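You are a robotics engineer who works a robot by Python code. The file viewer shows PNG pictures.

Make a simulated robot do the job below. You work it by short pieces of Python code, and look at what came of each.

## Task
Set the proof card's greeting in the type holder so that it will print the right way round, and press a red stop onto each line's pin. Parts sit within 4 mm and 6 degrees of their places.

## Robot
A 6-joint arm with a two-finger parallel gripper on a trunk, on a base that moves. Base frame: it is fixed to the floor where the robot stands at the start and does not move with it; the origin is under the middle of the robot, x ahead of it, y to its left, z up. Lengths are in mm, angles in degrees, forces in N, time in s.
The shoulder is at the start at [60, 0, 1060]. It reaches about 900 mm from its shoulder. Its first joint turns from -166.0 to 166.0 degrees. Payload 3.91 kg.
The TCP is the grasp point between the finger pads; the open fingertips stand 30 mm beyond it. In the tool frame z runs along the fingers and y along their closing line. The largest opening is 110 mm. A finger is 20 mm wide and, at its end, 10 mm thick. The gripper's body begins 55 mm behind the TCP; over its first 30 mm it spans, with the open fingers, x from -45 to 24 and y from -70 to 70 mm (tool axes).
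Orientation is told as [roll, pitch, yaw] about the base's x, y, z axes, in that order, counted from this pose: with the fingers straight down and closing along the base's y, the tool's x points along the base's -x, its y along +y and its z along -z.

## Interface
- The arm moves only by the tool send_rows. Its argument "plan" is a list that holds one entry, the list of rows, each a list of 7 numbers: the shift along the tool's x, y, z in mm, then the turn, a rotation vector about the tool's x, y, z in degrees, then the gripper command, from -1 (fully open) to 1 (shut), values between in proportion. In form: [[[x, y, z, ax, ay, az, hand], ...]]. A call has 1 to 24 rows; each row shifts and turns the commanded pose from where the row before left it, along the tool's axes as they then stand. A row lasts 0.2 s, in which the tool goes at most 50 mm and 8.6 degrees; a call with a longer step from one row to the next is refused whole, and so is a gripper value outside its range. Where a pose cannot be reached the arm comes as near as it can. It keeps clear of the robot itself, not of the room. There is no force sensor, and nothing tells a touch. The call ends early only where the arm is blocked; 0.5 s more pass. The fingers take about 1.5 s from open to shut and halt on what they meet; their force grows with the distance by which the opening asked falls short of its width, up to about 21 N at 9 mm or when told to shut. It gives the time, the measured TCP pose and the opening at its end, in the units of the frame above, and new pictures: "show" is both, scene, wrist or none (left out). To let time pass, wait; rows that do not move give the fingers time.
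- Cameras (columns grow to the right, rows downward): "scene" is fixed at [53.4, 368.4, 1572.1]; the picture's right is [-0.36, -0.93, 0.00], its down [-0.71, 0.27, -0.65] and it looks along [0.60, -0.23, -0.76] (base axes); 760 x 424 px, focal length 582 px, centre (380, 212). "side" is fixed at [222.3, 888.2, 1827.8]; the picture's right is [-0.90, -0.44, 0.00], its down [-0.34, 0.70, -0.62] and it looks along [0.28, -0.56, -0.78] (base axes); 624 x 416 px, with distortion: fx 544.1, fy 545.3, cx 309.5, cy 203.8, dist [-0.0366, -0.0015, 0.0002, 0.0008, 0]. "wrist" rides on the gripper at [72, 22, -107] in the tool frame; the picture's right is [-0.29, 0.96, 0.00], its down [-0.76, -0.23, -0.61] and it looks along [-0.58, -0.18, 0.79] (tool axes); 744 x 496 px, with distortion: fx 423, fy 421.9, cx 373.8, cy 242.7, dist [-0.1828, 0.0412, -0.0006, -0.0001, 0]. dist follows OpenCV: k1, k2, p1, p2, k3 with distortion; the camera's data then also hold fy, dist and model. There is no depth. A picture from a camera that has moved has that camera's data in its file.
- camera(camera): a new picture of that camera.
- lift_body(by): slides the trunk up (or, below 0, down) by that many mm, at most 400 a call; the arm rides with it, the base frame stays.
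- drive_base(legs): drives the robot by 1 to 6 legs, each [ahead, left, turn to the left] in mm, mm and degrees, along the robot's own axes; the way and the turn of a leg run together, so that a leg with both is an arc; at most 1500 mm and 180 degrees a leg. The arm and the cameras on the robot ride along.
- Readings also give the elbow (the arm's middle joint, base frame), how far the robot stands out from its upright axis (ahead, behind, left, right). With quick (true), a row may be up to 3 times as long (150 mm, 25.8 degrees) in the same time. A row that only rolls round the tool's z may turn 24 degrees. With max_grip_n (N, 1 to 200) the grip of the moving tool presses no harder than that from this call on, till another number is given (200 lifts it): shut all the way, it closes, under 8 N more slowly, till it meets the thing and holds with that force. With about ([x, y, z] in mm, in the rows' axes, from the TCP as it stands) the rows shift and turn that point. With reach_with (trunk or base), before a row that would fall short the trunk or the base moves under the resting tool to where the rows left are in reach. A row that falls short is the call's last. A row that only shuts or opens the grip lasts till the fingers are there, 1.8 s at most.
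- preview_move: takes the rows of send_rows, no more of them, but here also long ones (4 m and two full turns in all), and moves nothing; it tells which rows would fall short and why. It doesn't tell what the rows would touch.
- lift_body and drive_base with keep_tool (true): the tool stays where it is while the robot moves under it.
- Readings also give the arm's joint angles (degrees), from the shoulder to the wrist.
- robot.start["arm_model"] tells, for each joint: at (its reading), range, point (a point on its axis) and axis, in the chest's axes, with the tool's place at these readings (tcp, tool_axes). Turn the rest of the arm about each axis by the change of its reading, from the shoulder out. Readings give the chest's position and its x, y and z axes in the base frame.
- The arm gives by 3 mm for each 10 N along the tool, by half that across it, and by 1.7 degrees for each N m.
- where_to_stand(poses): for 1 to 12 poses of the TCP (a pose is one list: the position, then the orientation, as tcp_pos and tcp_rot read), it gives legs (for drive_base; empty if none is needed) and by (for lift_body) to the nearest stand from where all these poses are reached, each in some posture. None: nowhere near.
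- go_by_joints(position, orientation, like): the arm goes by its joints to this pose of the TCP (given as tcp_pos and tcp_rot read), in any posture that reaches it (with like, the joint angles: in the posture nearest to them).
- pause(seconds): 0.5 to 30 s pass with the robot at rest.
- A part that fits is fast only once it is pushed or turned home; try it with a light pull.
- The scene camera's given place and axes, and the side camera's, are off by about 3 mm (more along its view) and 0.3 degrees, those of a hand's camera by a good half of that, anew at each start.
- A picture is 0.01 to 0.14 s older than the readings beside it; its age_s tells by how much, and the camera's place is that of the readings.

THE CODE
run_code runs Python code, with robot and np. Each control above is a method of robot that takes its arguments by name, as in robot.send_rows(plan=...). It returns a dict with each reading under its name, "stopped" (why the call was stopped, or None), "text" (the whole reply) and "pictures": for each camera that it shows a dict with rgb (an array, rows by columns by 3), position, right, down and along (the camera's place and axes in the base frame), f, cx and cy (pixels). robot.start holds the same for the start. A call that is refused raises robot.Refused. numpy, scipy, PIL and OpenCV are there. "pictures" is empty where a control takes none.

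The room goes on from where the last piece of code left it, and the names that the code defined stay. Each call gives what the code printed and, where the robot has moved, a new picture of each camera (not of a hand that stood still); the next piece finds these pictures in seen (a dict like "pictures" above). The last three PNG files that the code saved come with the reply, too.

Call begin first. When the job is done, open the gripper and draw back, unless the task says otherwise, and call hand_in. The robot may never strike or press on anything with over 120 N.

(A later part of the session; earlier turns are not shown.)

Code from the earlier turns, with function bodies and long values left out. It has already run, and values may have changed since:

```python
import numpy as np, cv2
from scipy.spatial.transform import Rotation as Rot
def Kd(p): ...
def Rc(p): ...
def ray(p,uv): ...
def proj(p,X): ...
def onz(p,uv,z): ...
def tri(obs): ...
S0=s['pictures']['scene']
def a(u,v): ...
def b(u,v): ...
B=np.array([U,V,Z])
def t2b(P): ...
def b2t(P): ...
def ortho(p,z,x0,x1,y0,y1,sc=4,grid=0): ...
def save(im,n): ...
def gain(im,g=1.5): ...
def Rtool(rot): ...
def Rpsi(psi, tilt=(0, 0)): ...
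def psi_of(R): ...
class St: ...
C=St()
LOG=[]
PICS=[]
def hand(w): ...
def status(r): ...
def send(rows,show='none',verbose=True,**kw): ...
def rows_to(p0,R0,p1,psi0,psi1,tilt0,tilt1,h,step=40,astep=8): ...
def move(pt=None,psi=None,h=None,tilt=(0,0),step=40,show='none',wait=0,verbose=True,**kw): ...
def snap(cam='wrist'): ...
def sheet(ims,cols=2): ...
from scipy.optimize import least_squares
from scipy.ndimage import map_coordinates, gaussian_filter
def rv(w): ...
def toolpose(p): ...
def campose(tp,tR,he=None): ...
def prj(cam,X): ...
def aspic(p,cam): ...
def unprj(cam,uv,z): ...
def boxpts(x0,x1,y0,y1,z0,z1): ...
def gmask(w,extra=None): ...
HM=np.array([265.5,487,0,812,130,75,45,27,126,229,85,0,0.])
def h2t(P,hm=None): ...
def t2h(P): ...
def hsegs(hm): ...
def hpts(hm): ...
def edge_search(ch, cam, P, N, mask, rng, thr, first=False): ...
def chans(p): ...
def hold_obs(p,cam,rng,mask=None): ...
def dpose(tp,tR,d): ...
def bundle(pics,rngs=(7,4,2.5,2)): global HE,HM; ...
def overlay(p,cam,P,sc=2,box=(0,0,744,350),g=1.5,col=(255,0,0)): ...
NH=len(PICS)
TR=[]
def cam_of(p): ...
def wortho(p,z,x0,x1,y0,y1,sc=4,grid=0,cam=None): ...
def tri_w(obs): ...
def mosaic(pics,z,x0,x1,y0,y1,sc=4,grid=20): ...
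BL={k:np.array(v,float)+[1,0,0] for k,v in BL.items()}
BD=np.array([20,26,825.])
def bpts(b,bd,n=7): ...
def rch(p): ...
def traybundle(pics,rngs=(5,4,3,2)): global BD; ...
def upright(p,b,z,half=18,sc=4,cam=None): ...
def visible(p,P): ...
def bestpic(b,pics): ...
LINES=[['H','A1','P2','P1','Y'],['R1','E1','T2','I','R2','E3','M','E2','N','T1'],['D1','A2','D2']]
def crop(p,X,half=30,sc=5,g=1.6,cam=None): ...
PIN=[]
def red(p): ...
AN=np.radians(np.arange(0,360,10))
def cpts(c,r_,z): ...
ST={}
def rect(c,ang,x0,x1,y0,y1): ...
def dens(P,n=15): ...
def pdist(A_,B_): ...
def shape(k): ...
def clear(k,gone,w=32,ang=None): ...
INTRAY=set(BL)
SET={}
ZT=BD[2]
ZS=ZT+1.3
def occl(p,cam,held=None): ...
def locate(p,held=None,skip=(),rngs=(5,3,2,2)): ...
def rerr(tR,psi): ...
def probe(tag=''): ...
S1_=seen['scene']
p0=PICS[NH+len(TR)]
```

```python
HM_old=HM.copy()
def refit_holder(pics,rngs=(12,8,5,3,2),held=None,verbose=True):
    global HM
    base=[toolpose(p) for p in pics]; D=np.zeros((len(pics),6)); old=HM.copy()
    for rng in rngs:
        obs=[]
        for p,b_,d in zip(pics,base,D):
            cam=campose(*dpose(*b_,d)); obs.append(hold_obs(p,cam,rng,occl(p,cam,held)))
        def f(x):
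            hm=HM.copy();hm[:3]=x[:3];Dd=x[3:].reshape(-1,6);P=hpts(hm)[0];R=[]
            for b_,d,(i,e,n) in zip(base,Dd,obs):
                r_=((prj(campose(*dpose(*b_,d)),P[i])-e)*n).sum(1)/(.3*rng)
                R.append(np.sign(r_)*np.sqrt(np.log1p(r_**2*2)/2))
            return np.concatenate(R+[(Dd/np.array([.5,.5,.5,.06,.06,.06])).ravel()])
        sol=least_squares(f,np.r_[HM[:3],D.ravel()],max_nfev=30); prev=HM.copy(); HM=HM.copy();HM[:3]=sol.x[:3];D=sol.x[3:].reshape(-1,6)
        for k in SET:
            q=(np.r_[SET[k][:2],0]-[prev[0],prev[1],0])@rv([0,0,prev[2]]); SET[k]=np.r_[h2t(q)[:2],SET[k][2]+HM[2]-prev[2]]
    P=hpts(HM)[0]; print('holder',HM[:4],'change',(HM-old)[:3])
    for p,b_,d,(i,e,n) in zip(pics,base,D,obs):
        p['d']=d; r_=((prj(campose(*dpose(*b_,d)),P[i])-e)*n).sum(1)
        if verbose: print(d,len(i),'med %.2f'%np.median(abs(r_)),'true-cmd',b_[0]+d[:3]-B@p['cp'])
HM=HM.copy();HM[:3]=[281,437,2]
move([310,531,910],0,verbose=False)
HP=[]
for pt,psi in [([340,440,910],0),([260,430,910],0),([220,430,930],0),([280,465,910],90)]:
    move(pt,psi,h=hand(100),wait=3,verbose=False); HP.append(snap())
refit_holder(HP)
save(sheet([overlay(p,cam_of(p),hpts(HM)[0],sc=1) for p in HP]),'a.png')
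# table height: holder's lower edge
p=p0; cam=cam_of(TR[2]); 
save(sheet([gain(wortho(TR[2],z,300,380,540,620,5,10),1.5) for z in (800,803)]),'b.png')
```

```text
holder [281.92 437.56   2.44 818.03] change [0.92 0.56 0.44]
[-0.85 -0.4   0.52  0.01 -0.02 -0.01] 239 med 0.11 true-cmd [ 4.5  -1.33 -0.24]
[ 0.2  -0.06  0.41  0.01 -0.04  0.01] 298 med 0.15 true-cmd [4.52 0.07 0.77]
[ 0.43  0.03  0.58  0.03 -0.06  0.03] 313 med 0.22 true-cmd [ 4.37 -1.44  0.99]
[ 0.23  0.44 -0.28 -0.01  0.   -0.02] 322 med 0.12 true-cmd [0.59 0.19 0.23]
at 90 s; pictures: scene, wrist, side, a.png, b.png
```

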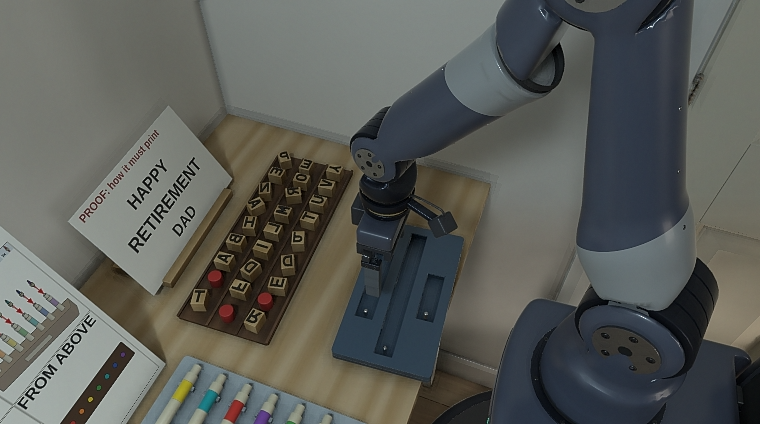

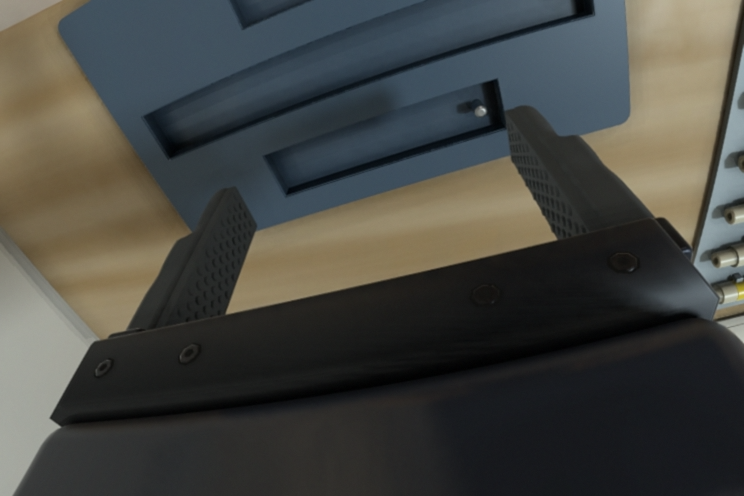

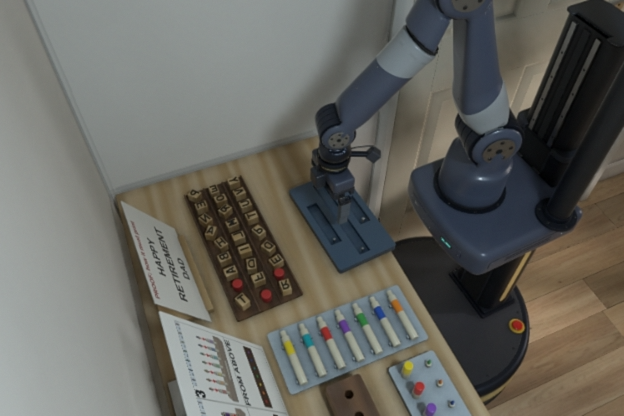

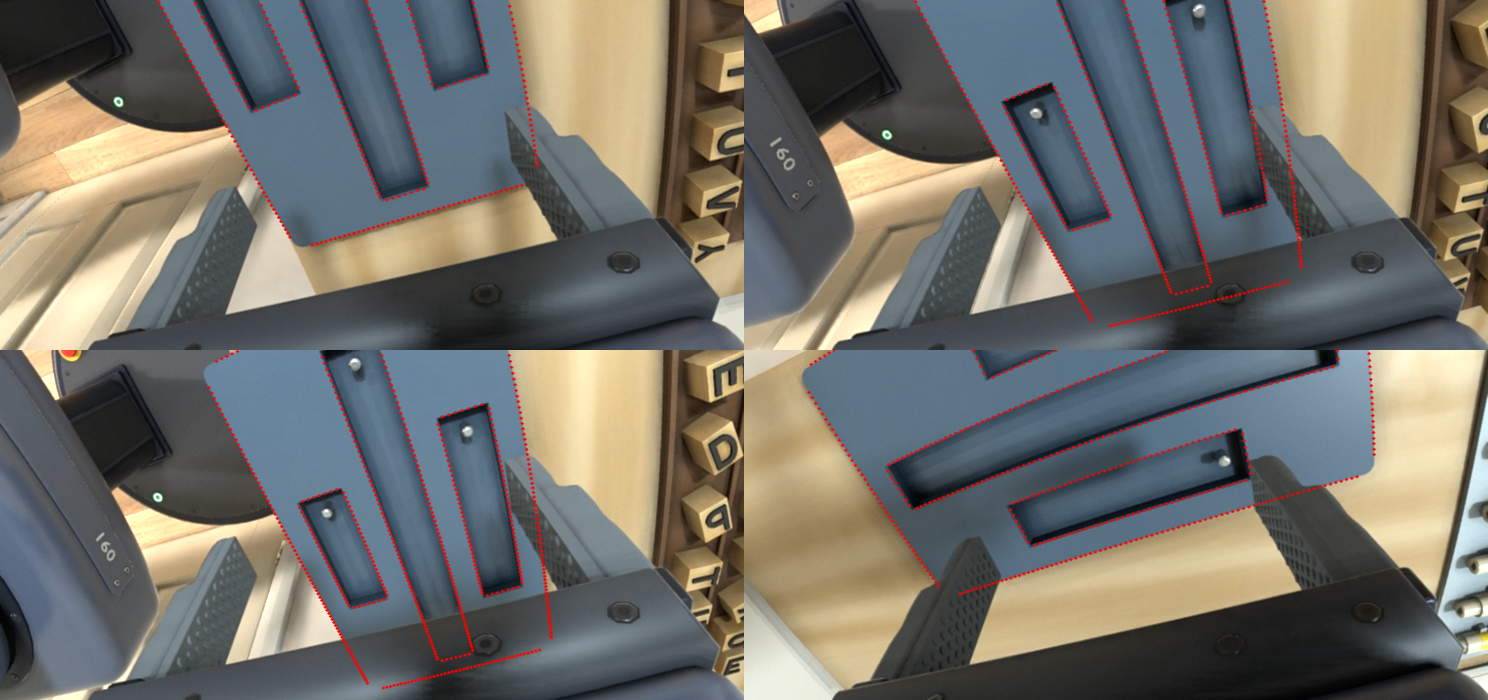

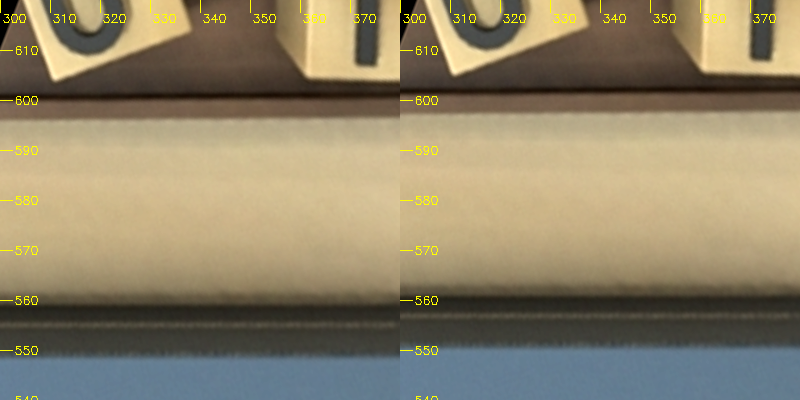

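```python
def servo(tgt,psi=None,tol=(.5,.5,.6),n=5,held=None,skip=(),gain_=0.8,verbose=True,h=None):
    tgt=np.array(tgt,float)
    for it in range(n+1):
        p=snap(); tp,tR=locate(p,held,skip); e=tgt-tp
        if verbose: print('  servo',it,'err',e,'rot',rerr(tR,C.psi),p['fit'])
        if (abs(e)<tol).all() or it==n: return p
        move(b2t(C.p)+e*(1 if it==0 else gain_),verbose=False,wait=1)
c=h2t([0,0,0])
move([c[0]-2,c[1],865],90+HM[2],wait=2)
p=servo([c[0],c[1],856],tol=(1.5,.8,.8))
move(b2t(C.p)+[0,0,-14],step=7,wait=1)
p=snap();tp,tR=locate(p);print('in slot',t2h(tp),p['fit'])
for i in range(3):
    move(b2t(C.p)+[0,2.2,0],wait=1)
    p=snap(); refit_holder([p],rngs=(8,5,3,2)); print(t2h(toolpose(p)[0]+p['d'][:3]))
```

```text
tcp [283.28 437.85 866.  ] psi 92.5 | err [3.36 0.29 1.  ] rot [ 0.01 -0.3   0.06] | w 99.9 q [19.5, 32.3, 0.0, 120.8, -0.6, 26.7, -20.4] 
  servo 0 err [-2.08 -0.35 -9.22] rot [-0.04 -0.3   0.09] (311, 0, 0.16)
  servo 1 err [0.14 0.95 0.64] rot [-0.04 -0.31  0.07] (292, 0, 0.14)
  servo 2 err [0.11 0.   0.09] rot [-0.04 -0.32  0.06] (296, 0, 0.13)
tcp [280.03 438.05 843.  ] psi 92.5 | err [2.07 0.08 0.71] rot [-0.09 -0.3   0.06] | w 99.9 q [18.9, 36.7, 0.0, 121.0, -0.8, 22.2, -19.5] 
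in slot [-1.47  0.17 25.68] (277, 0, 0.15)
tcp [279.77 440.28 842.6 ] psi 92.5 | err [1.81 0.12 0.31] rot [ 0.01 -0.3   0.06] | w 99.9 q [18.7, 36.8, 0.0, 120.6, -0.8, 22.5, -19.4] 
holder [281.45 438.8    2.49 818.03] change [-0.47  1.24  0.05]
[ 0.    0.   -0.11 -0.05  0.01  0.  ] 269 med 0.18 true-cmd [ 1.54  0.22 -0.22]
[-1.89  1.67 24.04]
tcp [278.4  441.49 842.3 ] psi 92.5 | err [ 0.45 -0.87  0.01] rot [ 0.01 -0.3   0.06] | w 99.9 q [18.6, 36.8, 0.0, 120.4, -0.8, 22.8, -19.3] 
holder [280.69 438.11   2.46 818.03] change [-0.76 -0.69 -0.03]
[ 0.    0.    0.49 -0.06 -0.01  0.  ] 278 med 0.17 true-cmd [ 0.81 -0.75  0.57]
[-1.77  3.59 24.83]
tcp [278.7 441.6 842.1] psi 92.4 | err [ 0.74 -2.96 -0.19] rot [-0.39 -0.32 -0.03] | w 99.9 q [18.6, 37.0, 0.0, 120.0, -0.9, 23.3, -19.3] 
holder [281.09 437.88   2.44 818.03] change [ 0.39 -0.23 -0.02]
[ 0.    0.    0.19 -0.02  0.04  0.  ] 279 med 0.18 true-cmd [ 1.28 -3.01  0.3 ]
[-1.69  3.76 24.56]
at 94 s; pictures: scene, wrist, side
```

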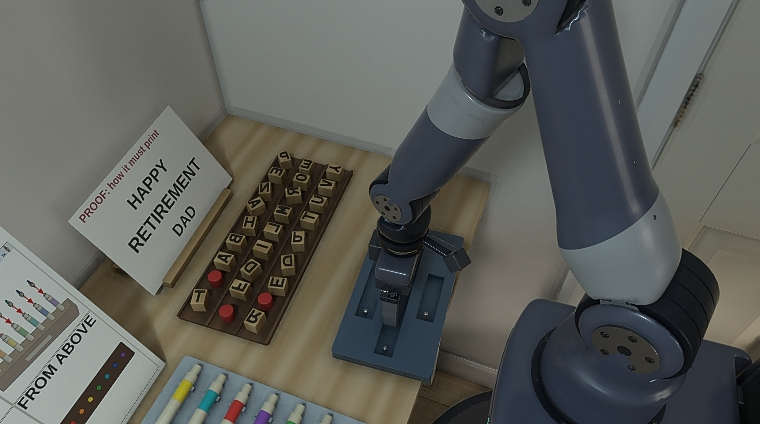

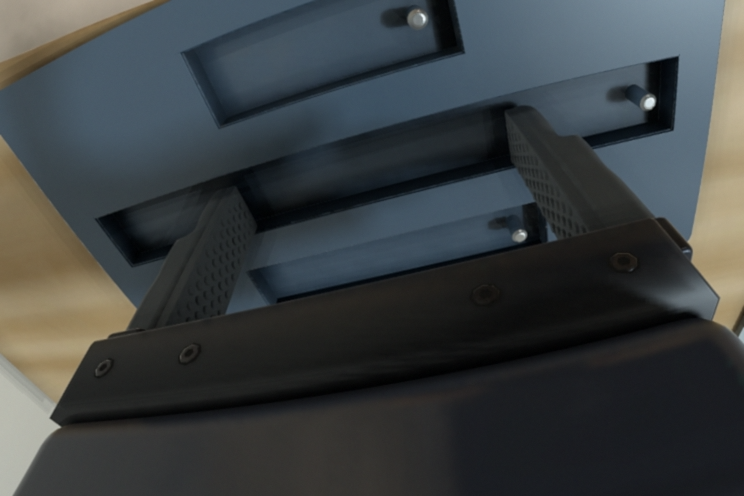

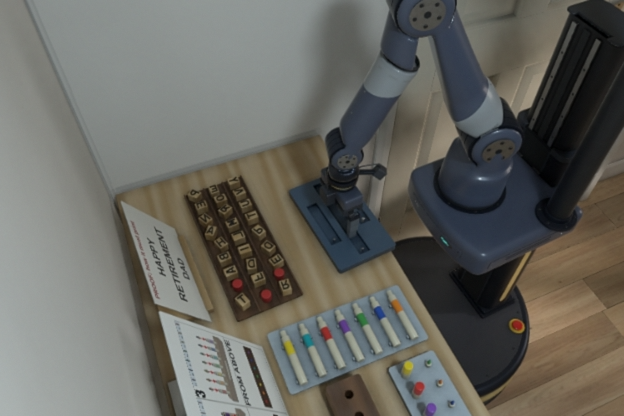

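```python
Sa=snap('scene')
for i in range(2):
    move(b2t(C.p)+[0,1.2,0],wait=1)
    p=snap(); refit_holder([p],rngs=(8,5,3,2)); print(t2h(toolpose(p)[0]+p['d'][:3]))
Sb=snap('scene')
A_=ortho(Sa,812,130,230,350,520,3)[...,2].astype(np.float32);B_=ortho(Sb,812,130,230,350,520,3)[...,2].astype(np.float32)
print(cv2.phaseCorrelate(A_,B_))
```

```text
tcp [278.71 441.74 842.1 ] psi 92.4 | err [ 0.76 -4.02 -0.19] rot [-0.49 -0.32 -0.03] | w 99.9 q [18.6, 37.0, 0.0, 119.9, -0.9, 23.6, -19.2] 
holder [281.38 437.84   2.41 818.03] change [ 0.3  -0.04 -0.03]
[ 0.    0.    0.64 -0.04  0.04  0.  ] 278 med 0.19 true-cmd [ 1.73 -4.17  0.27]
[-1.54  3.83 24.53]
tcp [278.79 441.81 842.1 ] psi 92.5 | err [ 0.83 -5.16 -0.19] rot [-0.79 -0.23  0.07] | w 99.9 q [18.5, 37.1, 0.0, 119.8, -1.1, 23.8, -19.0] 
holder [280.88 437.93   2.44 818.03] change [-0.51  0.08  0.03]
[ 0.    0.    0.06 -0.02  0.03  0.  ] 275 med 0.19 true-cmd [ 1.27 -5.15  0.28]
[-1.49  3.96 24.54]
((0.00023887273761147299, -0.004001619761368147), 0.9671468690037728)
at 95 s; pictures: scene, wrist, side
```

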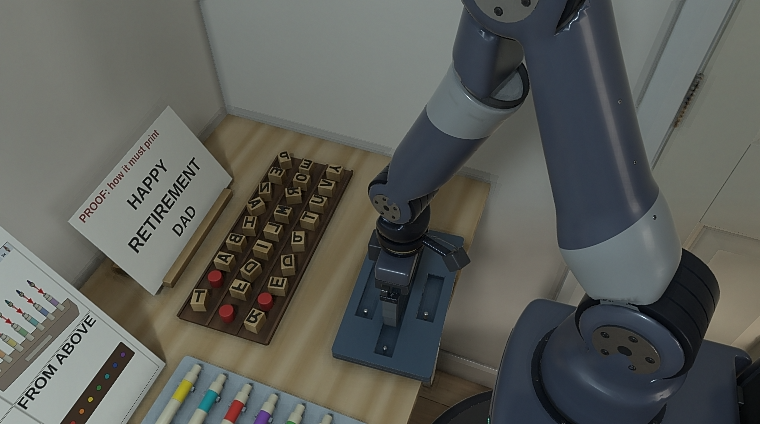

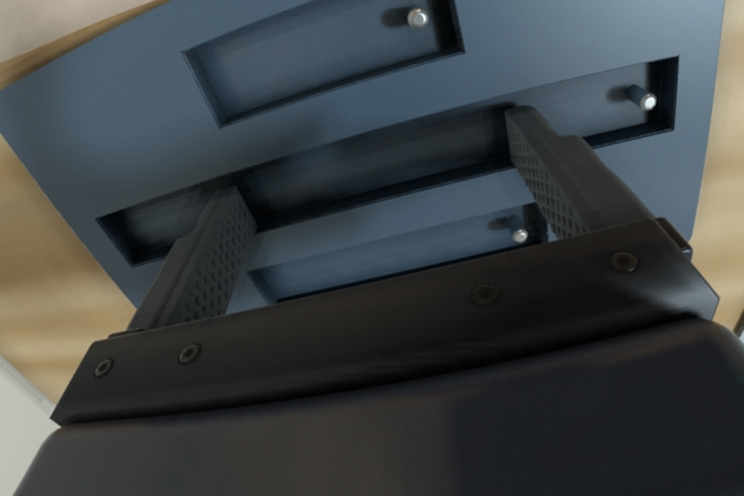

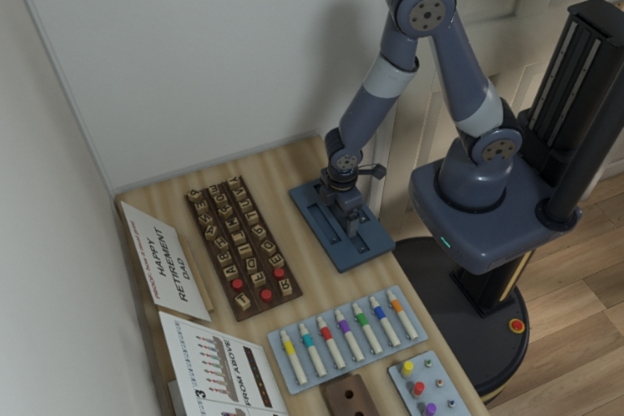

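```python
move(b2t(C.p)+[0,-8.5,0],wait=1)
move(b2t(C.p)+[0,0,50],step=15)
move([300,440,900],HM[2],h=hand(32),wait=4)
HP2=[snap()]
move([250,440,880],wait=2);HP2.append(snap())
refit_holder(HP+HP2)
def plan_grasp(k,gone=(),ang=None,half=13,dxs=np.arange(-6,6.1,1)):
    c=BL[k] if k in BL else ST[k]; ang=c[2] if ang is None else ang
    others=[shape(j) for j in list(INTRAY)+list(STIN) if j!=k and j not in gone and np.linalg.norm(shape(j).mean(0)-c[:2])<65]
    out=[]
    for dx in dxs:
        g=[]
        for s_ in(-1,1):
            best=(-9,0)
            for gap in (1,1.5,2,2.5,3,3.5):
                F=rect(c,ang,dx-10,dx+10,s_*(half+gap),s_*(half+gap+10.3)); cl=min([pdist(F,o) for o in others]+[9])
                if min(cl,gap)>best[0]: best=(min(cl,gap),gap)
            g.append(best)
        out.append((round(min(g[0][0],g[1][0]),1),dx,g[0][1],g[1][1]))
    return out
STIN=set(ST)
for k,gone in (('H',()),('H',('A2',)),('A2',()),('A2',('H',)),('N',('A2','E1')),('D1',('I',)),('D2',()),('R2',()),('E2',()),('T1',()),('P1',())):
    print(k,gone,[(a_,int(b_)) for a_,b_,_,_ in plan_grasp(k,gone,dxs=np.arange(-6,6.1,2))])
```

```text
tcp [279.48 436.83 842.4 ] psi 92.5 | err [ 1.52 -1.64  0.11] rot [ 0.11 -0.3   0.06] | w 99.6 q [18.9, 36.5, 0.0, 121.1, -0.8, 22.3, -19.7] 
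tcp [277.44 437.11 893.3 ] psi 92.5 | err [-0.51 -1.35  1.01] rot [ 0.11 -0.3   0.06] | w 99.6 q [18.8, 26.8, 0.0, 120.6, -0.6, 32.4, -19.8] 
tcp [301.01 440.11 898.8 ] psi 2.7 | err [ 1.01  0.11 -1.2 ] rot [-0.4   0.08  0.26] | w 31.9 q [22.7, 27.0, 0.0, 118.4, -0.2, 34.9, 65.9] 
tcp [250.51 438.59 877.7 ] psi 2.7 | err [ 0.51 -1.41 -2.3 ] rot [-0.4  -0.02  0.26] | w 31.9 q [13.4, 29.3, 0.0, 121.9, -0.4, 29.1, 75.3] 
holder [281.52 437.58   2.46 818.03] change [ 0.65 -0.34  0.02]
[-1.22 -0.35  0.51  0.01 -0.01 -0.  ] 239 med 0.11 true-cmd [ 4.14 -1.28 -0.25]
[-0.15 -0.05  0.41  0.01 -0.03  0.02] 298 med 0.16 true-cmd [4.17 0.09 0.77]
[ 0.06  0.03  0.58  0.02 -0.05  0.04] 314 med 0.22 true-cmd [ 4.   -1.43  0.99]
[-0.16  0.46 -0.28 -0.01  0.01  0.  ] 322 med 0.12 true-cmd [0.2  0.21 0.23]
[ 1.2   0.17  0.88  0.06 -0.06 -0.04] 242 med 0.11 true-cmd [ 1.67  0.3  -0.76]
[ 0.26 -0.26  0.29  0.04 -0.03 -0.03] 195 med 0.11 true-cmd [ 0.84 -1.78 -2.18]
H () [(1, -6), (1.3, -4), (1.3, -2), (1.3, 0), (1.3, 2), (1.3, 4), (1.3, 6)]
H ('A2',) [(1, -6), (1.3, -4), (1.5, -2), (1.8, 0), (2, 2), (2.2, 4), (2.5, 6)]
A2 () [(-4.1, -6), (-2.3, -4), (-0.6, -2), (1, 0), (2.2, 2), (2.3, 4), (1.2, 6)]
A2 ('H',) [(-4.1, -6), (-2.3, -4), (-0.6, -2), (1, 0), (2.2, 2), (3.5, 4), (3.5, 6)]
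N ('A2', 'E1') [(3.5, -6), (3.5, -4), (3.5, -2), (3.5, 0), (3.5, 2), (3.5, 4), (3.5, 6)]
D1 ('I',) [(2, -6), (1.7, -4), (1.5, -2), (1.1, 0), (1, 2), (0.6, 4), (0.1, 6)]
D2 () [(2, -6), (2.5, -4), (2.6, -2), (3, 0), (3.1, 2), (3.5, 4), (3.5, 6)]
R2 () [(-0.2, -6), (-0.2, -4), (-0.2, -2), (-0.2, 0), (-0.2, 2), (-0.2, 4), (-0.2, 6)]
E2 () [(-0.3, -6), (-0.3, -4), (-0.4, -2), (-0.4, 0), (-0.5, 2), (-0.5, 4), (-0.6, 6)]
T1 () [(3.5, -6), (3.5, -4), (3.4, -2), (2.8, 0), (2.5, 2), (2.1, 4), (2, 6)]
P1 () [(1, -6), (1.8, -4), (2.5, -2), (3.0, 0), (3.5, 2), (3.5, 4), (3.5, 6)]
at 102 s; pictures: scene, wrist, side
```

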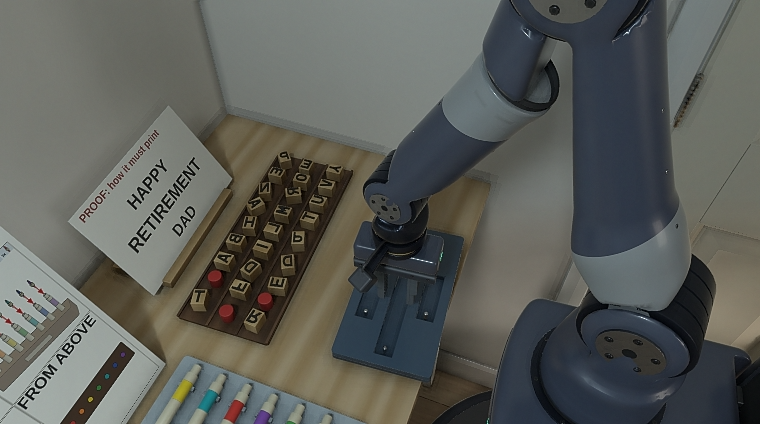

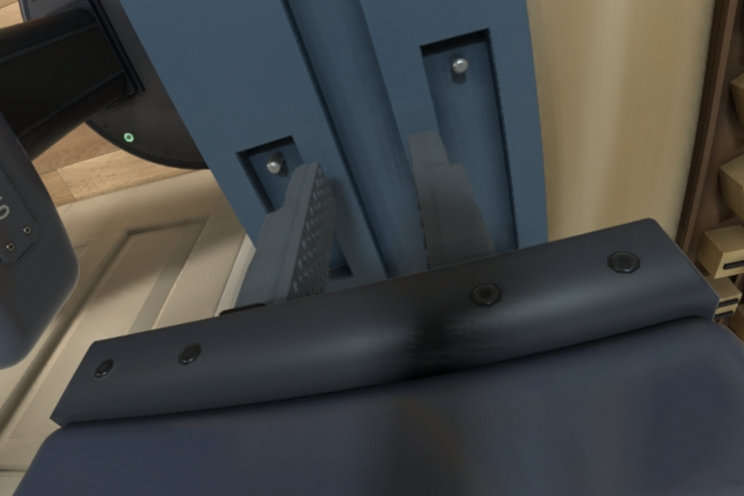

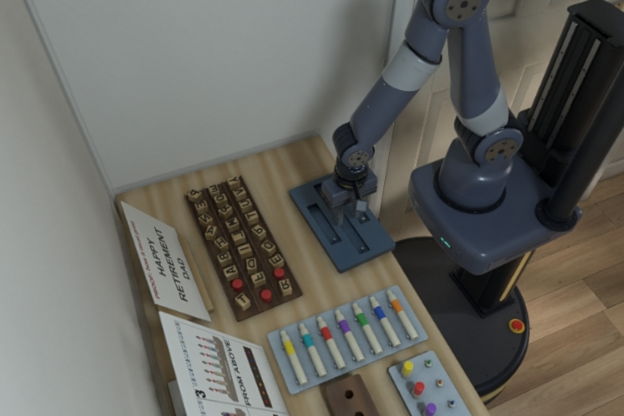

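```python
OFF=np.array([2.2,0.2,0.3])   # mean true-cmd
ZH=885.
def gotrue(pt,psi=None,**kw): return move(np.array(pt,float)-OFF,psi,**kw)
def grasp_xy(b,dx,dy=0): return np.array(b[:2])+(rv([0,0,b[2]])@[dx,dy,0])[:2]
def fingerpts(w):
    L=[]
    for s_ in(-1,1):
        for f in np.linspace(0,1,6):
            L+=[[-10+20*f,s_*w/2,30],[10,s_*(w/2+10*f),30],[10,s_*w/2,30-25*f],[-10,s_*w/2,30-25*f]]
    return np.array(L)
k='R1';b_=BL[k];g=grasp_xy(b_,-2)
gotrue([g[0],g[1],ZH],b_[2],h=hand(33),wait=1)
p=servo([g[0],g[1],ZT+30+5],tol=(.6,.6,.8))
cam0=campose(np.zeros(3),np.eye(3))
save(sheet([overlay(p,cam0,fingerpts(p['w']),sc=4,box=(270,90,480,290)),overlay(PICS[0],cam0,fingerpts(109.8),sc=4,box=(470,70,680,270))]),'a.png')
```

```text
tcp [406.23 674.06 884.6 ] psi 26.9 | err [ 1.78 -1.01 -0.1 ] rot [-0.04 -0.13 -0.15] | w 32.4 q [23.8, 56.3, 0.0, 64.5, -0.2, 59.2, 40.3] 
  servo 0 err [  0.19   0.54 -21.47] rot [-0.09 -0.17 -0.02] (2, 107, 0.06)
  servo 1 err [ 0.92 -1.35 -1.6 ] rot [-0.05 -0.18 -0.05] (0, 99, 0.09)
  servo 2 err [ 0.54 -0.77 -1.03] rot [-0.08 -0.11 -0.04] (0, 100, 0.08)
  servo 3 err [-0.02  0.03  0.46] rot [-0.1  -0.14 -0.04] (0, 105, 0.08)
at 106 s; pictures: scene, wrist, side, a.png
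```

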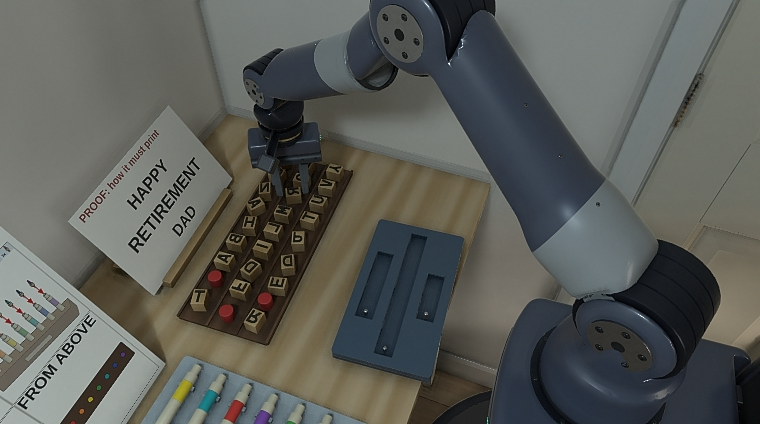

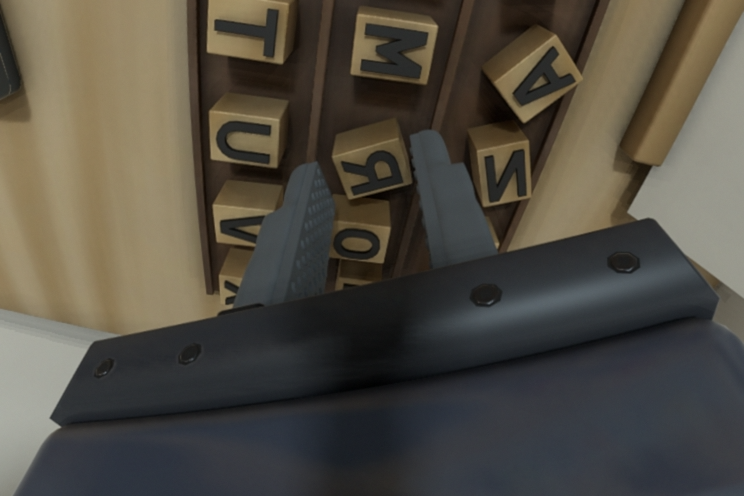

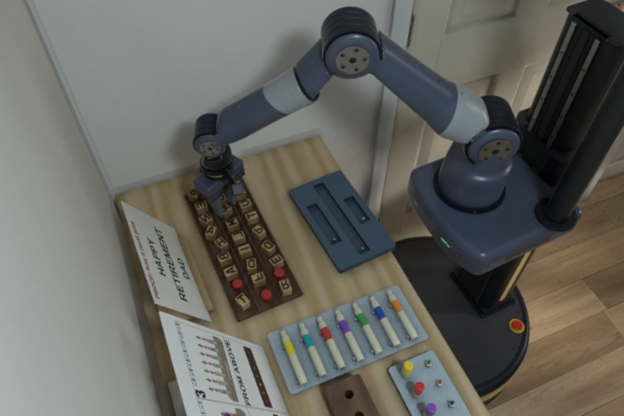

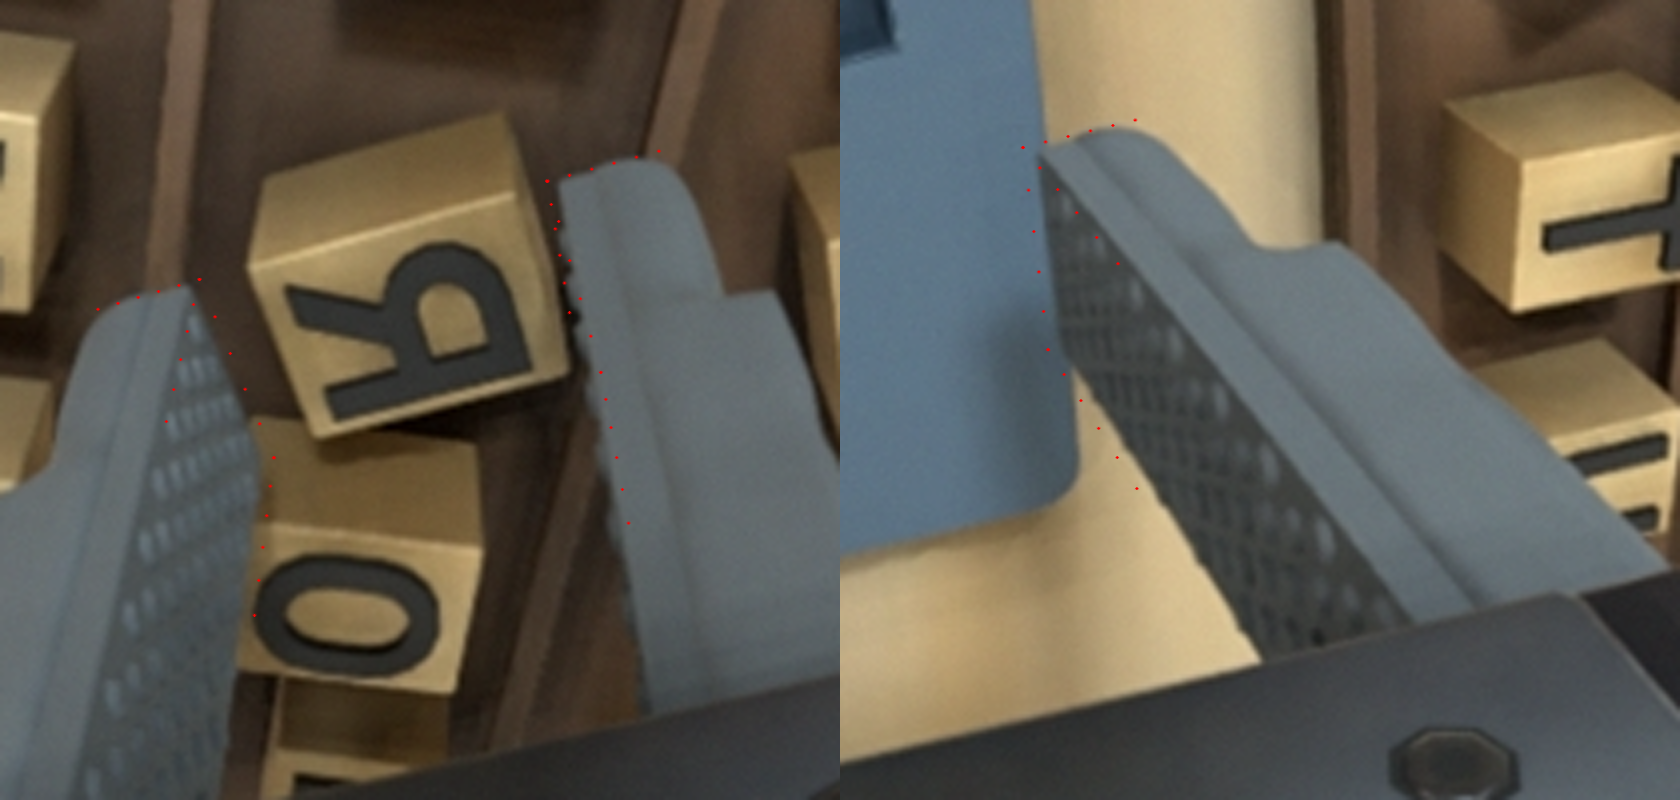

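```python
DEP=8.3
move(b2t(C.p)+[0,0,-6.5],verbose=False)
p=servo([g[0],g[1],ZT+30-DEP],tol=(.8,.8,.5),n=3)
r=send([[0]*6+[1.0]]); 
p=snap();tp,tR=locate(p,skip=(k,)); print(tp, 'block top in tool',tR.T@(np.r_[b_[:2],ZT]-tp))
zt=(tR.T@(np.r_[b_[:2],ZT]-tp))
INTRAY.discard(k)
move(b2t(C.p)+[0,0,35],step=15,wait=1)
p=snap()
def heldpts(hb):  # hb: x,y,z of top centre in tool, yaw ; returns points & inward normals
    P,N=bpts([hb[0],hb[1],hb[3]],[20,26,hb[2]],9); return P,N
def fit_held(p,hb0,sz=.3):
    hb=np.array(hb0,float); ones=np.ones((496,744),np.uint8)
    im=p['rgb'].astype(float); ch=gaussian_filter(im[...,0]-im[...,2],.5); lum=rch(p)
    for rng in (5,3,2):
        P,N=heldpts(hb); i,e,n=edge_search(lum,cam0,P,N,ones,rng,4)
        def f(x):
            r_=((prj(cam0,heldpts(x)[0][i])-e)*n).sum(1)/(.25*rng)
            return np.r_[np.sign(r_)*np.sqrt(np.log1p(r_**2*2)/2),(x-np.array(hb0))/[3,1,sz,2]]
        hb=least_squares(f,hb).x
    r_=((prj(cam0,heldpts(hb)[0][i])-e)*n).sum(1)
    return hb,[(int(((i//9)==j).sum()),round(float(np.median(r_[i//9==j])),2)) for j in range(4)]
hb,q=fit_held(p,[zt[0],0,zt[2],0]);print(hb,q)
def heldov(p,hb,sc=4): 
    P=heldpts(hb)[0]; Pb=P[P[:,0]>hb[0]+9.5]+[0,0,20]
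    return overlay(p,cam0,np.vstack([P,Pb]),sc=sc,box=(300,100,450,240),g=1.3)
save(heldov(p,hb,6),'a.png')
```

```text
servo 0 err [-0.48  1.72 -5.84] rot [-0.08 -0.14 -0.04] (0, 100, 0.11)
  servo 1 err [ 0.06  0.22 -1.82] rot [-0.13 -0.12 -0.04] (0, 88, 0.09)
  servo 2 err [ 0.46 -0.45  0.36] rot [-0.08 -0.12 -0.04] (0, 90, 0.07)
tcp [407.31 675.59 848.2 ] psi 26.9 | err [ 1.94 -0.23  0.86] rot [-0.04 -0.13 -0.15] | w 24.9 q [23.8, 59.9, 0.0, 64.4, -0.3, 55.7, 40.4] 
[406.76 675.7  848.03] block top in tool [-1.69 -0.27 21.15]
tcp [405.7  675.19 884.1 ] psi 26.9 | err [ 0.33 -0.63  1.76] rot [-0.04 -0.13 -0.15] | w 25.0 q [23.9, 56.5, 0.0, 64.0, -0.3, 59.5, 40.3] 
[-1.78  0.38 21.04 -0.18] [(0, nan), (9, 0.01), (5, 0.2), (8, 0.14)]
at 110 s; pictures: scene, wrist, side, a.png
```

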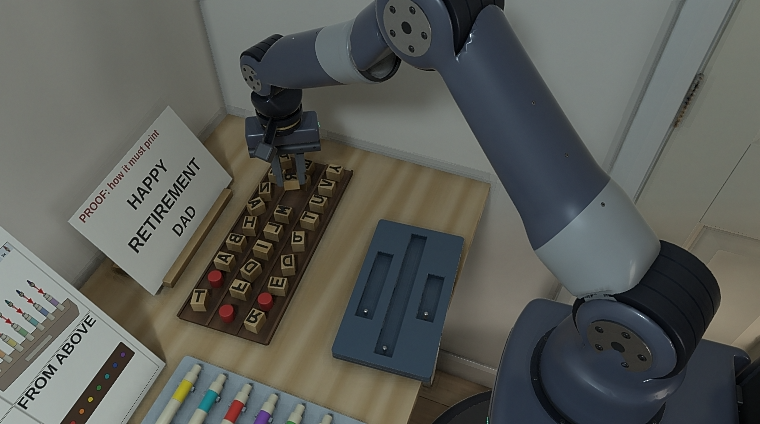

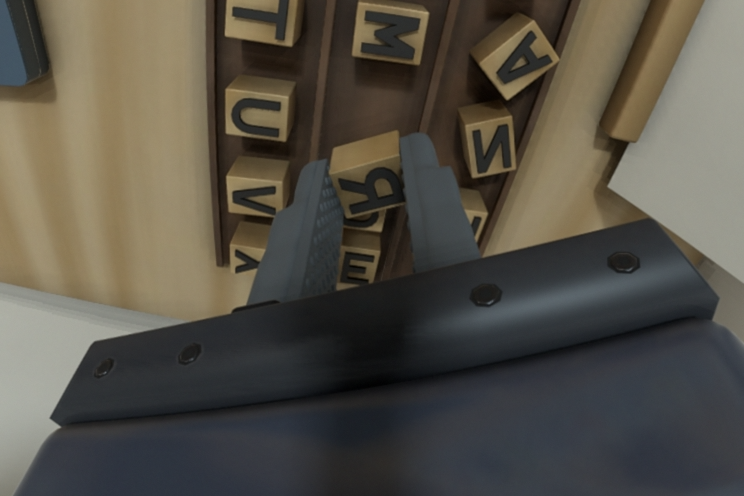

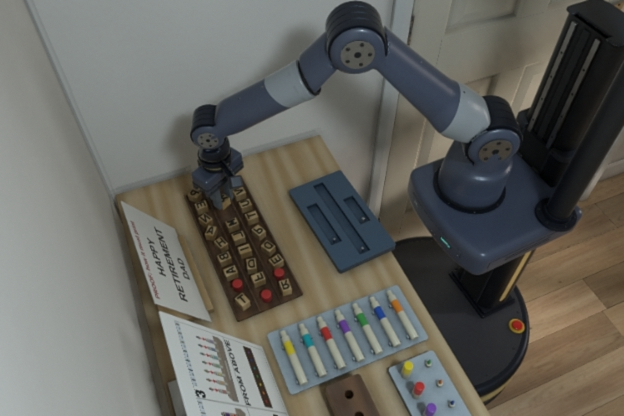

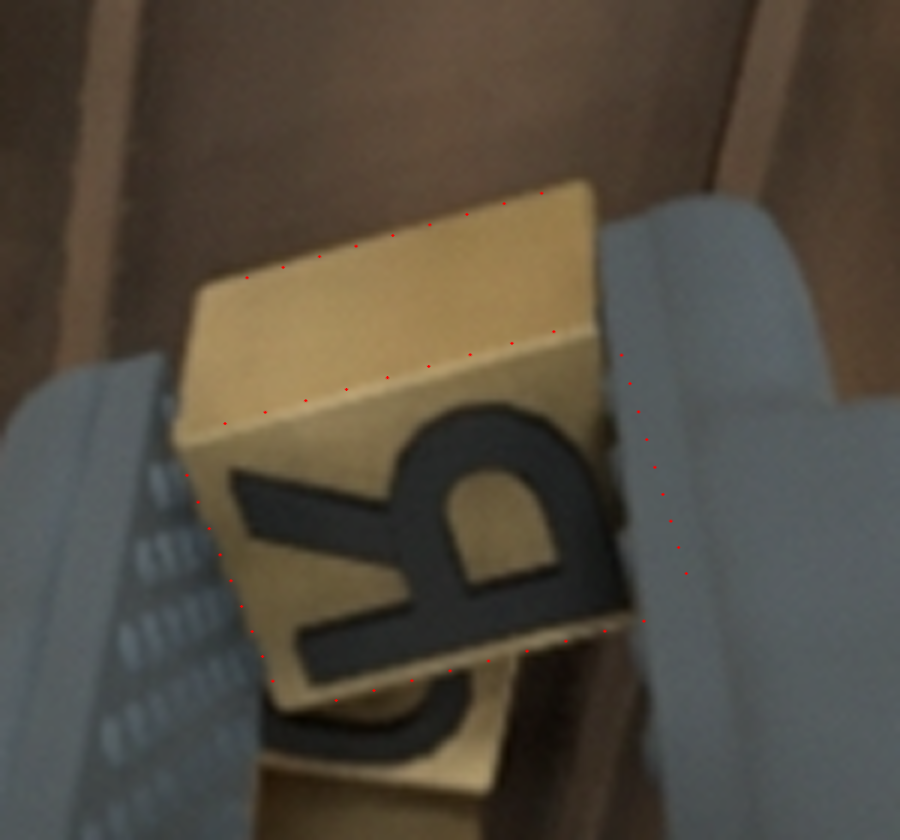

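```python
def tanch(p):
    if 'tan' not in p: im=p['rgb'].astype(float); p['tan']=gaussian_filter(im[...,0]-im[...,2],.5)
    return p['tan']
def edge_search2(ch,cam,P,N,T,mask,rng,thr):
    uv=prj(cam,P); t=prj(cam,P+T*.5)-uv; t/=np.linalg.norm(t,axis=1,keepdims=True)
    n=np.c_[-t[:,1],t[:,0]]; n*=np.sign(((prj(cam,P+N*.5)-uv)*n).sum(1))[:,None]
    ss=np.arange(-rng-1,rng+1.01,.25); prof=0
    for o in(-1.5,0,1.5):
        Q=uv[:,None]+n[:,None]*ss[None,:,None]+t[:,None]*o
        prof=prof+map_coordinates(ch,[Q[...,1],Q[...,0]],order=1,mode='nearest')/3
    g=(prof[:,6:]-prof[:,:-6])/1.5; sg_=ss[3:-3]; j=g.argmax(1); ok=(j>0)&(j<g.shape[1]-1); i=np.arange(len(P)); gm=g[i,j]; ok&=gm>thr
    W=np.clip(g-0.6*gm[:,None],0,None)*(np.abs(sg_[None]-sg_[j][:,None])<1.6); off=(W*sg_).sum(1)/(W.sum(1)+1e-9)
    return np.where(ok)[0],(uv+n*off[:,None])[ok],n[ok]
def heldR(hb): return rv([0,0,hb[3]])@rv([0,hb[4],0])
def heldgeo(hb):
    f=np.linspace(-.75,.75,9);o=np.ones(9);z=0*o
    P=np.r_[np.c_[9.85*o,f*12,19.85*o],np.c_[f*10,-12.9*o,.1*o],np.c_[9.9*o,-12.9*o,10+f*10],np.c_[-9.9*o,f*11-1,.1*o]]
    N=np.r_[np.c_[z,z,-o],np.c_[z,o,z],np.c_[z,o,z],np.c_[o,z,z]]; T=np.r_[np.c_[z,o,z],np.c_[o,z,z],np.c_[z,z,o],np.c_[z,o,z]]
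    R=heldR(hb); return P@R.T+hb[:3],N@R.T,T@R.T
def fit_held(p,hb0,sz=.3):
    hb0=np.array(hb0,float);hb=hb0.copy()
    for rng in (5,3,2):
        P,N,T=heldgeo(hb); i,e,n=edge_search2(tanch(p),cam0,P,N,T,None,rng,5)
        def f(x):
            r_=((prj(cam0,heldgeo(x)[0][i])-e)*n).sum(1)/(.25*rng)
            return np.r_[np.sign(r_)*np.sqrt(np.log1p(r_**2*2)/2),(x-hb0)/[3,1,sz,1,.7]]
        hb=least_squares(f,hb).x
    r_=((prj(cam0,heldgeo(hb)[0][i])-e)*n).sum(1)
    return hb,[(int(((i//9)==j).sum()),round(float(np.median(r_[i//9==j])),2)) for j in range(4)]
def heldbox(hb): return boxpts(hb[0]-12,hb[0]+12,-15,15,hb[2]-3,hb[2]+22)
def locate(p,held=None,skip=(),rngs=(5,3,2,2)):
    b_=toolpose(p); d=np.zeros(6); names=[k for k in INTRAY if k not in skip]
    L=[bpts(BL[k],BD) for k in names]; PB=np.vstack([l[0] for l in L]); NB=np.vstack([l[1] for l in L]); PH=hpts(HM)[0]
    gm=gmask(p['w'],held)
    for rng in rngs:
        cam=campose(*dpose(*b_,d)); i,e,n=hold_obs(p,cam,rng,occl(p,cam,held))
        if len(i)>100: i2=np.zeros(0,int);e2=n2=np.zeros((0,2))
        else: i2,e2,n2=edge_search(rch(p),cam,PB,NB,gm,rng,8)
        k=((cam[0]-PB[i2])*NB[i2]).sum(1)>0
        if b_[0][1]>590: i=i[:0];e=e[:0];n=n[:0]
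        P=np.vstack([PH[i],PB[i2[k]]]);E=np.vstack([e,e2[k]]);N=np.vstack([n,n2[k]])
        def f(d):
            r_=((prj(campose(*dpose(*b_,d)),P)-E)*N).sum(1)/(.3*rng)
            return np.r_[np.sign(r_)*np.sqrt(np.log1p(r_**2*2)/2),d/np.array([.6,.6,.6,.07,.07,.07])]
        sol=least_squares(f,d); d=sol.x
    p['d']=d; r_=((prj(campose(*dpose(*b_,d)),P)-E)*N).sum(1)
    p['fit']=(len(i),int(k.sum()),round(float(np.median(abs(r_))),2) if len(r_) else -1); p['sd']=np.sqrt(np.diag(np.linalg.inv(sol.jac.T@sol.jac)))[:3]
    p['tp'],p['tR']=dpose(*b_,d); return p['tp'],p['tR']
SLY=[HM[6],0,-HM[6]]; SLR=[HM[11]+HM[8]/2,HM[9]/2,HM[12]+HM[10]/2]
def hmove(d,**kw): return move(b2t(C.p)+rv([0,0,HM[2]])@np.array(d,float),verbose=False,**kw)
def where(hb,tag='',pr=True,minfit=60):
    p=snap(); tp,tR=locate(p,heldbox(hb))
    if p['fit'][0]<minfit or p['fit'][2]>.45: print(p['fit']); raise RuntimeError('holder not where expected')
    bot=t2h(tp+tR@(hb[:3]+heldR(hb)@[0,0,20])); y=(tR@heldR(hb))[:,1]; ang=(np.degrees(np.arctan2(-y[0],y[1]))-HM[2]+90)%180-90
    if pr: print('  %s bot %s ang %.2f'%(tag,bot,ang),p['fit'],'true-cmd',tp-b2t(C.p))
    return bot,ang,p
def hover(hb,x,y,psi,z=ZH+5):
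    q=h2t([x,y,0])-(B@Rpsi(psi))@np.r_[hb[:2],0]
    gotrue([q[0],q[1],z],psi,wait=1,verbose=False)
hb=np.r_[hb,0]
line=1; xt=SLR[line]-10; 
hover(hb,xt-3,SLY[line],HM[2])
bot,ang,p=where(hb,'hover')
hb,q=fit_held(p,hb);print(hb,q)
save(overlay(p,cam0,heldgeo(hb)[0],sc=6,box=(300,100,450,240),g=1.3),'a.png')
def approach(hb,x,y,levels=(14,8,4.5,2.5,1.2),toly=.25,tolx=1.0,pr=True):
    bot,ang,p=where(hb,pr=False)
    for j,z in enumerate(levels):
        e=np.array([x,y,z])-bot; g_=1 if j==0 else .7
        hmove([e[0]*g_,e[1]*g_,min(e[2],0)],psi=C.psi-(ang if abs(ang)>.25 and j<2 else 0),step=15); bot,ang,p=where(hb,'z%.1f'%z,pr)
    for it in range(8):
        e=np.array([x,y,levels[-1]])-bot
        if abs(e[1])<toly and abs(e[0])<tolx: break
        hmove([e[0]*.6*(abs(e[0])>.5),e[1]*.7,e[2]*.7 if e[2]>.6 else 0]); bot,ang,p=where(hb,'fine',pr)
    return bot,ang,p
bot,ang,p=approach(hb,xt-3,SLY[line])
```

```text
hover bot [100.63   1.    30.18] ang 0.46 (120, 0, 0.13) true-cmd [ 2.98  1.37 -0.45]
[-1.44  0.28 21.    0.4   0.43] [(9, 0.1), (9, 0.43), (9, -0.3), (0, nan)]
  z14.0 bot [99.7  -0.11 14.69] ang -0.09 (124, 0, 0.16) true-cmd [2.89 1.25 0.22]
  z8.0 bot [100.37  -0.65   8.14] ang -0.13 (122, 0, 0.18) true-cmd [3.56 0.7  0.36]
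  z4.5 bot [99.56  0.03  4.32] ang -0.10 (123, 0, 0.17) true-cmd [3.11 0.86 0.18]
  z2.5 bot [98.88 -0.44  3.3 ] ang -0.16 (124, 0, 0.16) true-cmd [2.28 0.42 0.98]
  z1.2 bot [98.8  -0.24  0.77] ang -0.17 (126, 0, 0.18) true-cmd [1.58 0.26 0.55]
at 115 s; pictures: scene, wrist, side, a.png
```

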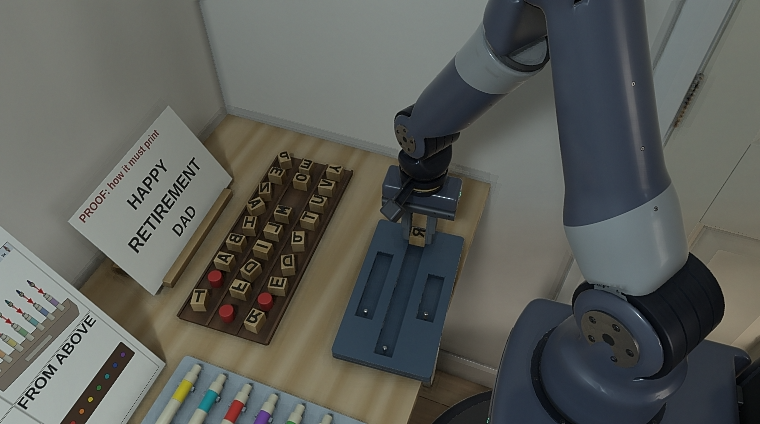

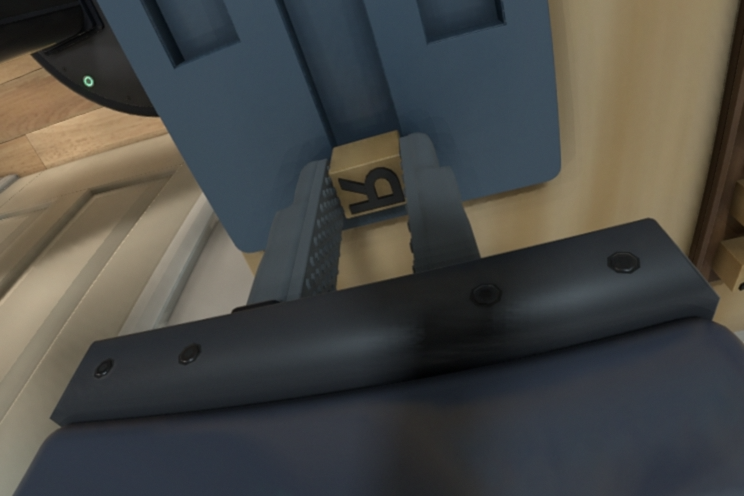

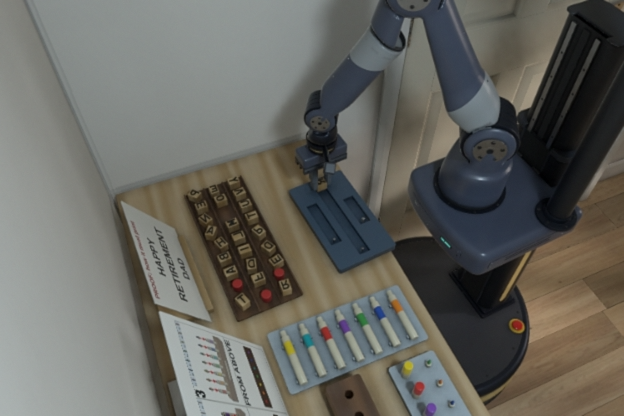

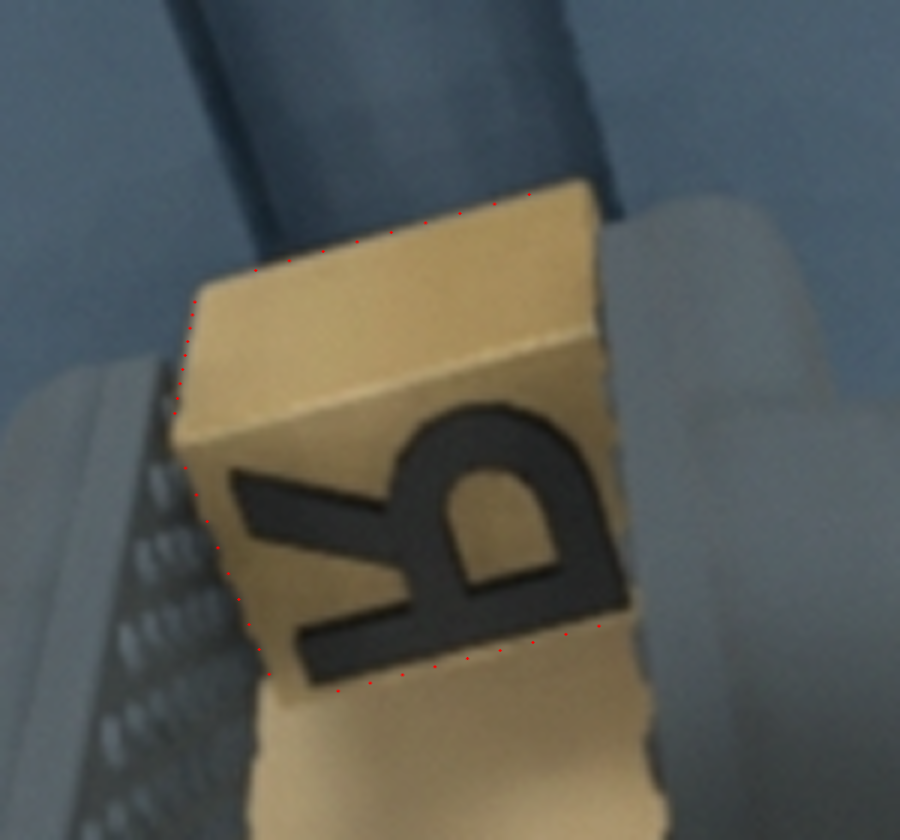

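```python
def insert(hb,x,y,bot,pr=True):
    for tr in range(5):
        hmove([0,0,-2.2-bot[2]]); bot,ang,p=where(hb,'in',pr)
        if bot[2]<-1.0: break
        hmove([0,(y-bot[1])*1.0,-.5]); bot,ang,p=where(hb,'in?',pr)
        if bot[2]<-1.0: break
        print('  not in',bot); hmove([0,0,4.5]); bot,ang,p=approach(hb,x,y,levels=(2.,1.2),pr=pr)
    else: raise RuntimeError('does not enter')
    for z in (-6,-9):
        hmove([(x-bot[0])*.5,(y-bot[1])*.7,z-bot[2]]); bot,ang,p=where(hb,'down',pr)
    return bot,ang,p
def slide(hb,xt,y,bot,over=1.3,pr=True):
    last=bot[0]
    for it in range(5):
        hmove([(xt-bot[0])+(.4 if it==0 else .8),(y-bot[1])*.5,(-9.3-bot[2])*.6]); bot,ang,p=where(hb,'slide',pr)
        if it>0 and (bot[0]-last<.3 or bot[0]>xt+.25) and bot[0]>xt-.7: break
        last=bot[0]
    return bot,ang,p
bot,ang,p=insert(hb,xt-3,SLY[line],bot)
print(fit_held(p,hb))
bot,ang,p=slide(hb,xt,SLY[line],bot)
print(fit_held(p,hb))
save(heldov(p,hb[:4],6),'a.png')
```

```text
in bot [99.3  -0.07 -2.16] ang -0.18 (129, 0, 0.16) true-cmd [2.02 0.38 0.59]
  down bot [99.24 -0.05 -5.38] ang -0.18 (131, 0, 0.19) true-cmd [1.77 0.34 1.21]
  down bot [99.48 -0.   -7.64] ang -0.13 (132, 0, 0.2) true-cmd [1.67 0.31 2.56]
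(array([-1.69,  0.23, 20.82,  0.36,  1.33]), [(9, 0.16), (9, -0.02), (9, -0.07), (9, 1.08)])
  slide bot [101.12  -0.02  -8.82] ang -0.21 (127, 0, 0.15) true-cmd [-0.22  0.19  2.39]
  slide bot [102.19  -0.02  -9.22] ang -0.18 (127, 0, 0.18) true-cmd [-1.47  0.12  2.29]
  slide bot [103.04  -0.02  -9.63] ang -0.16 (123, 0, 0.19) true-cmd [-2.03  0.09  1.92]
  slide bot [103.91  -0.06 -10.04] ang -0.23 (121, 0, 0.18) true-cmd [-1.67  0.05  1.31]
(array([-0.45, -0.45, 20.77,  0.04,  1.13]), [(9, 1.56), (9, -0.13), (9, 0.14), (9, 0.21)])
at 119 s; pictures: scene, wrist, side, a.png
```

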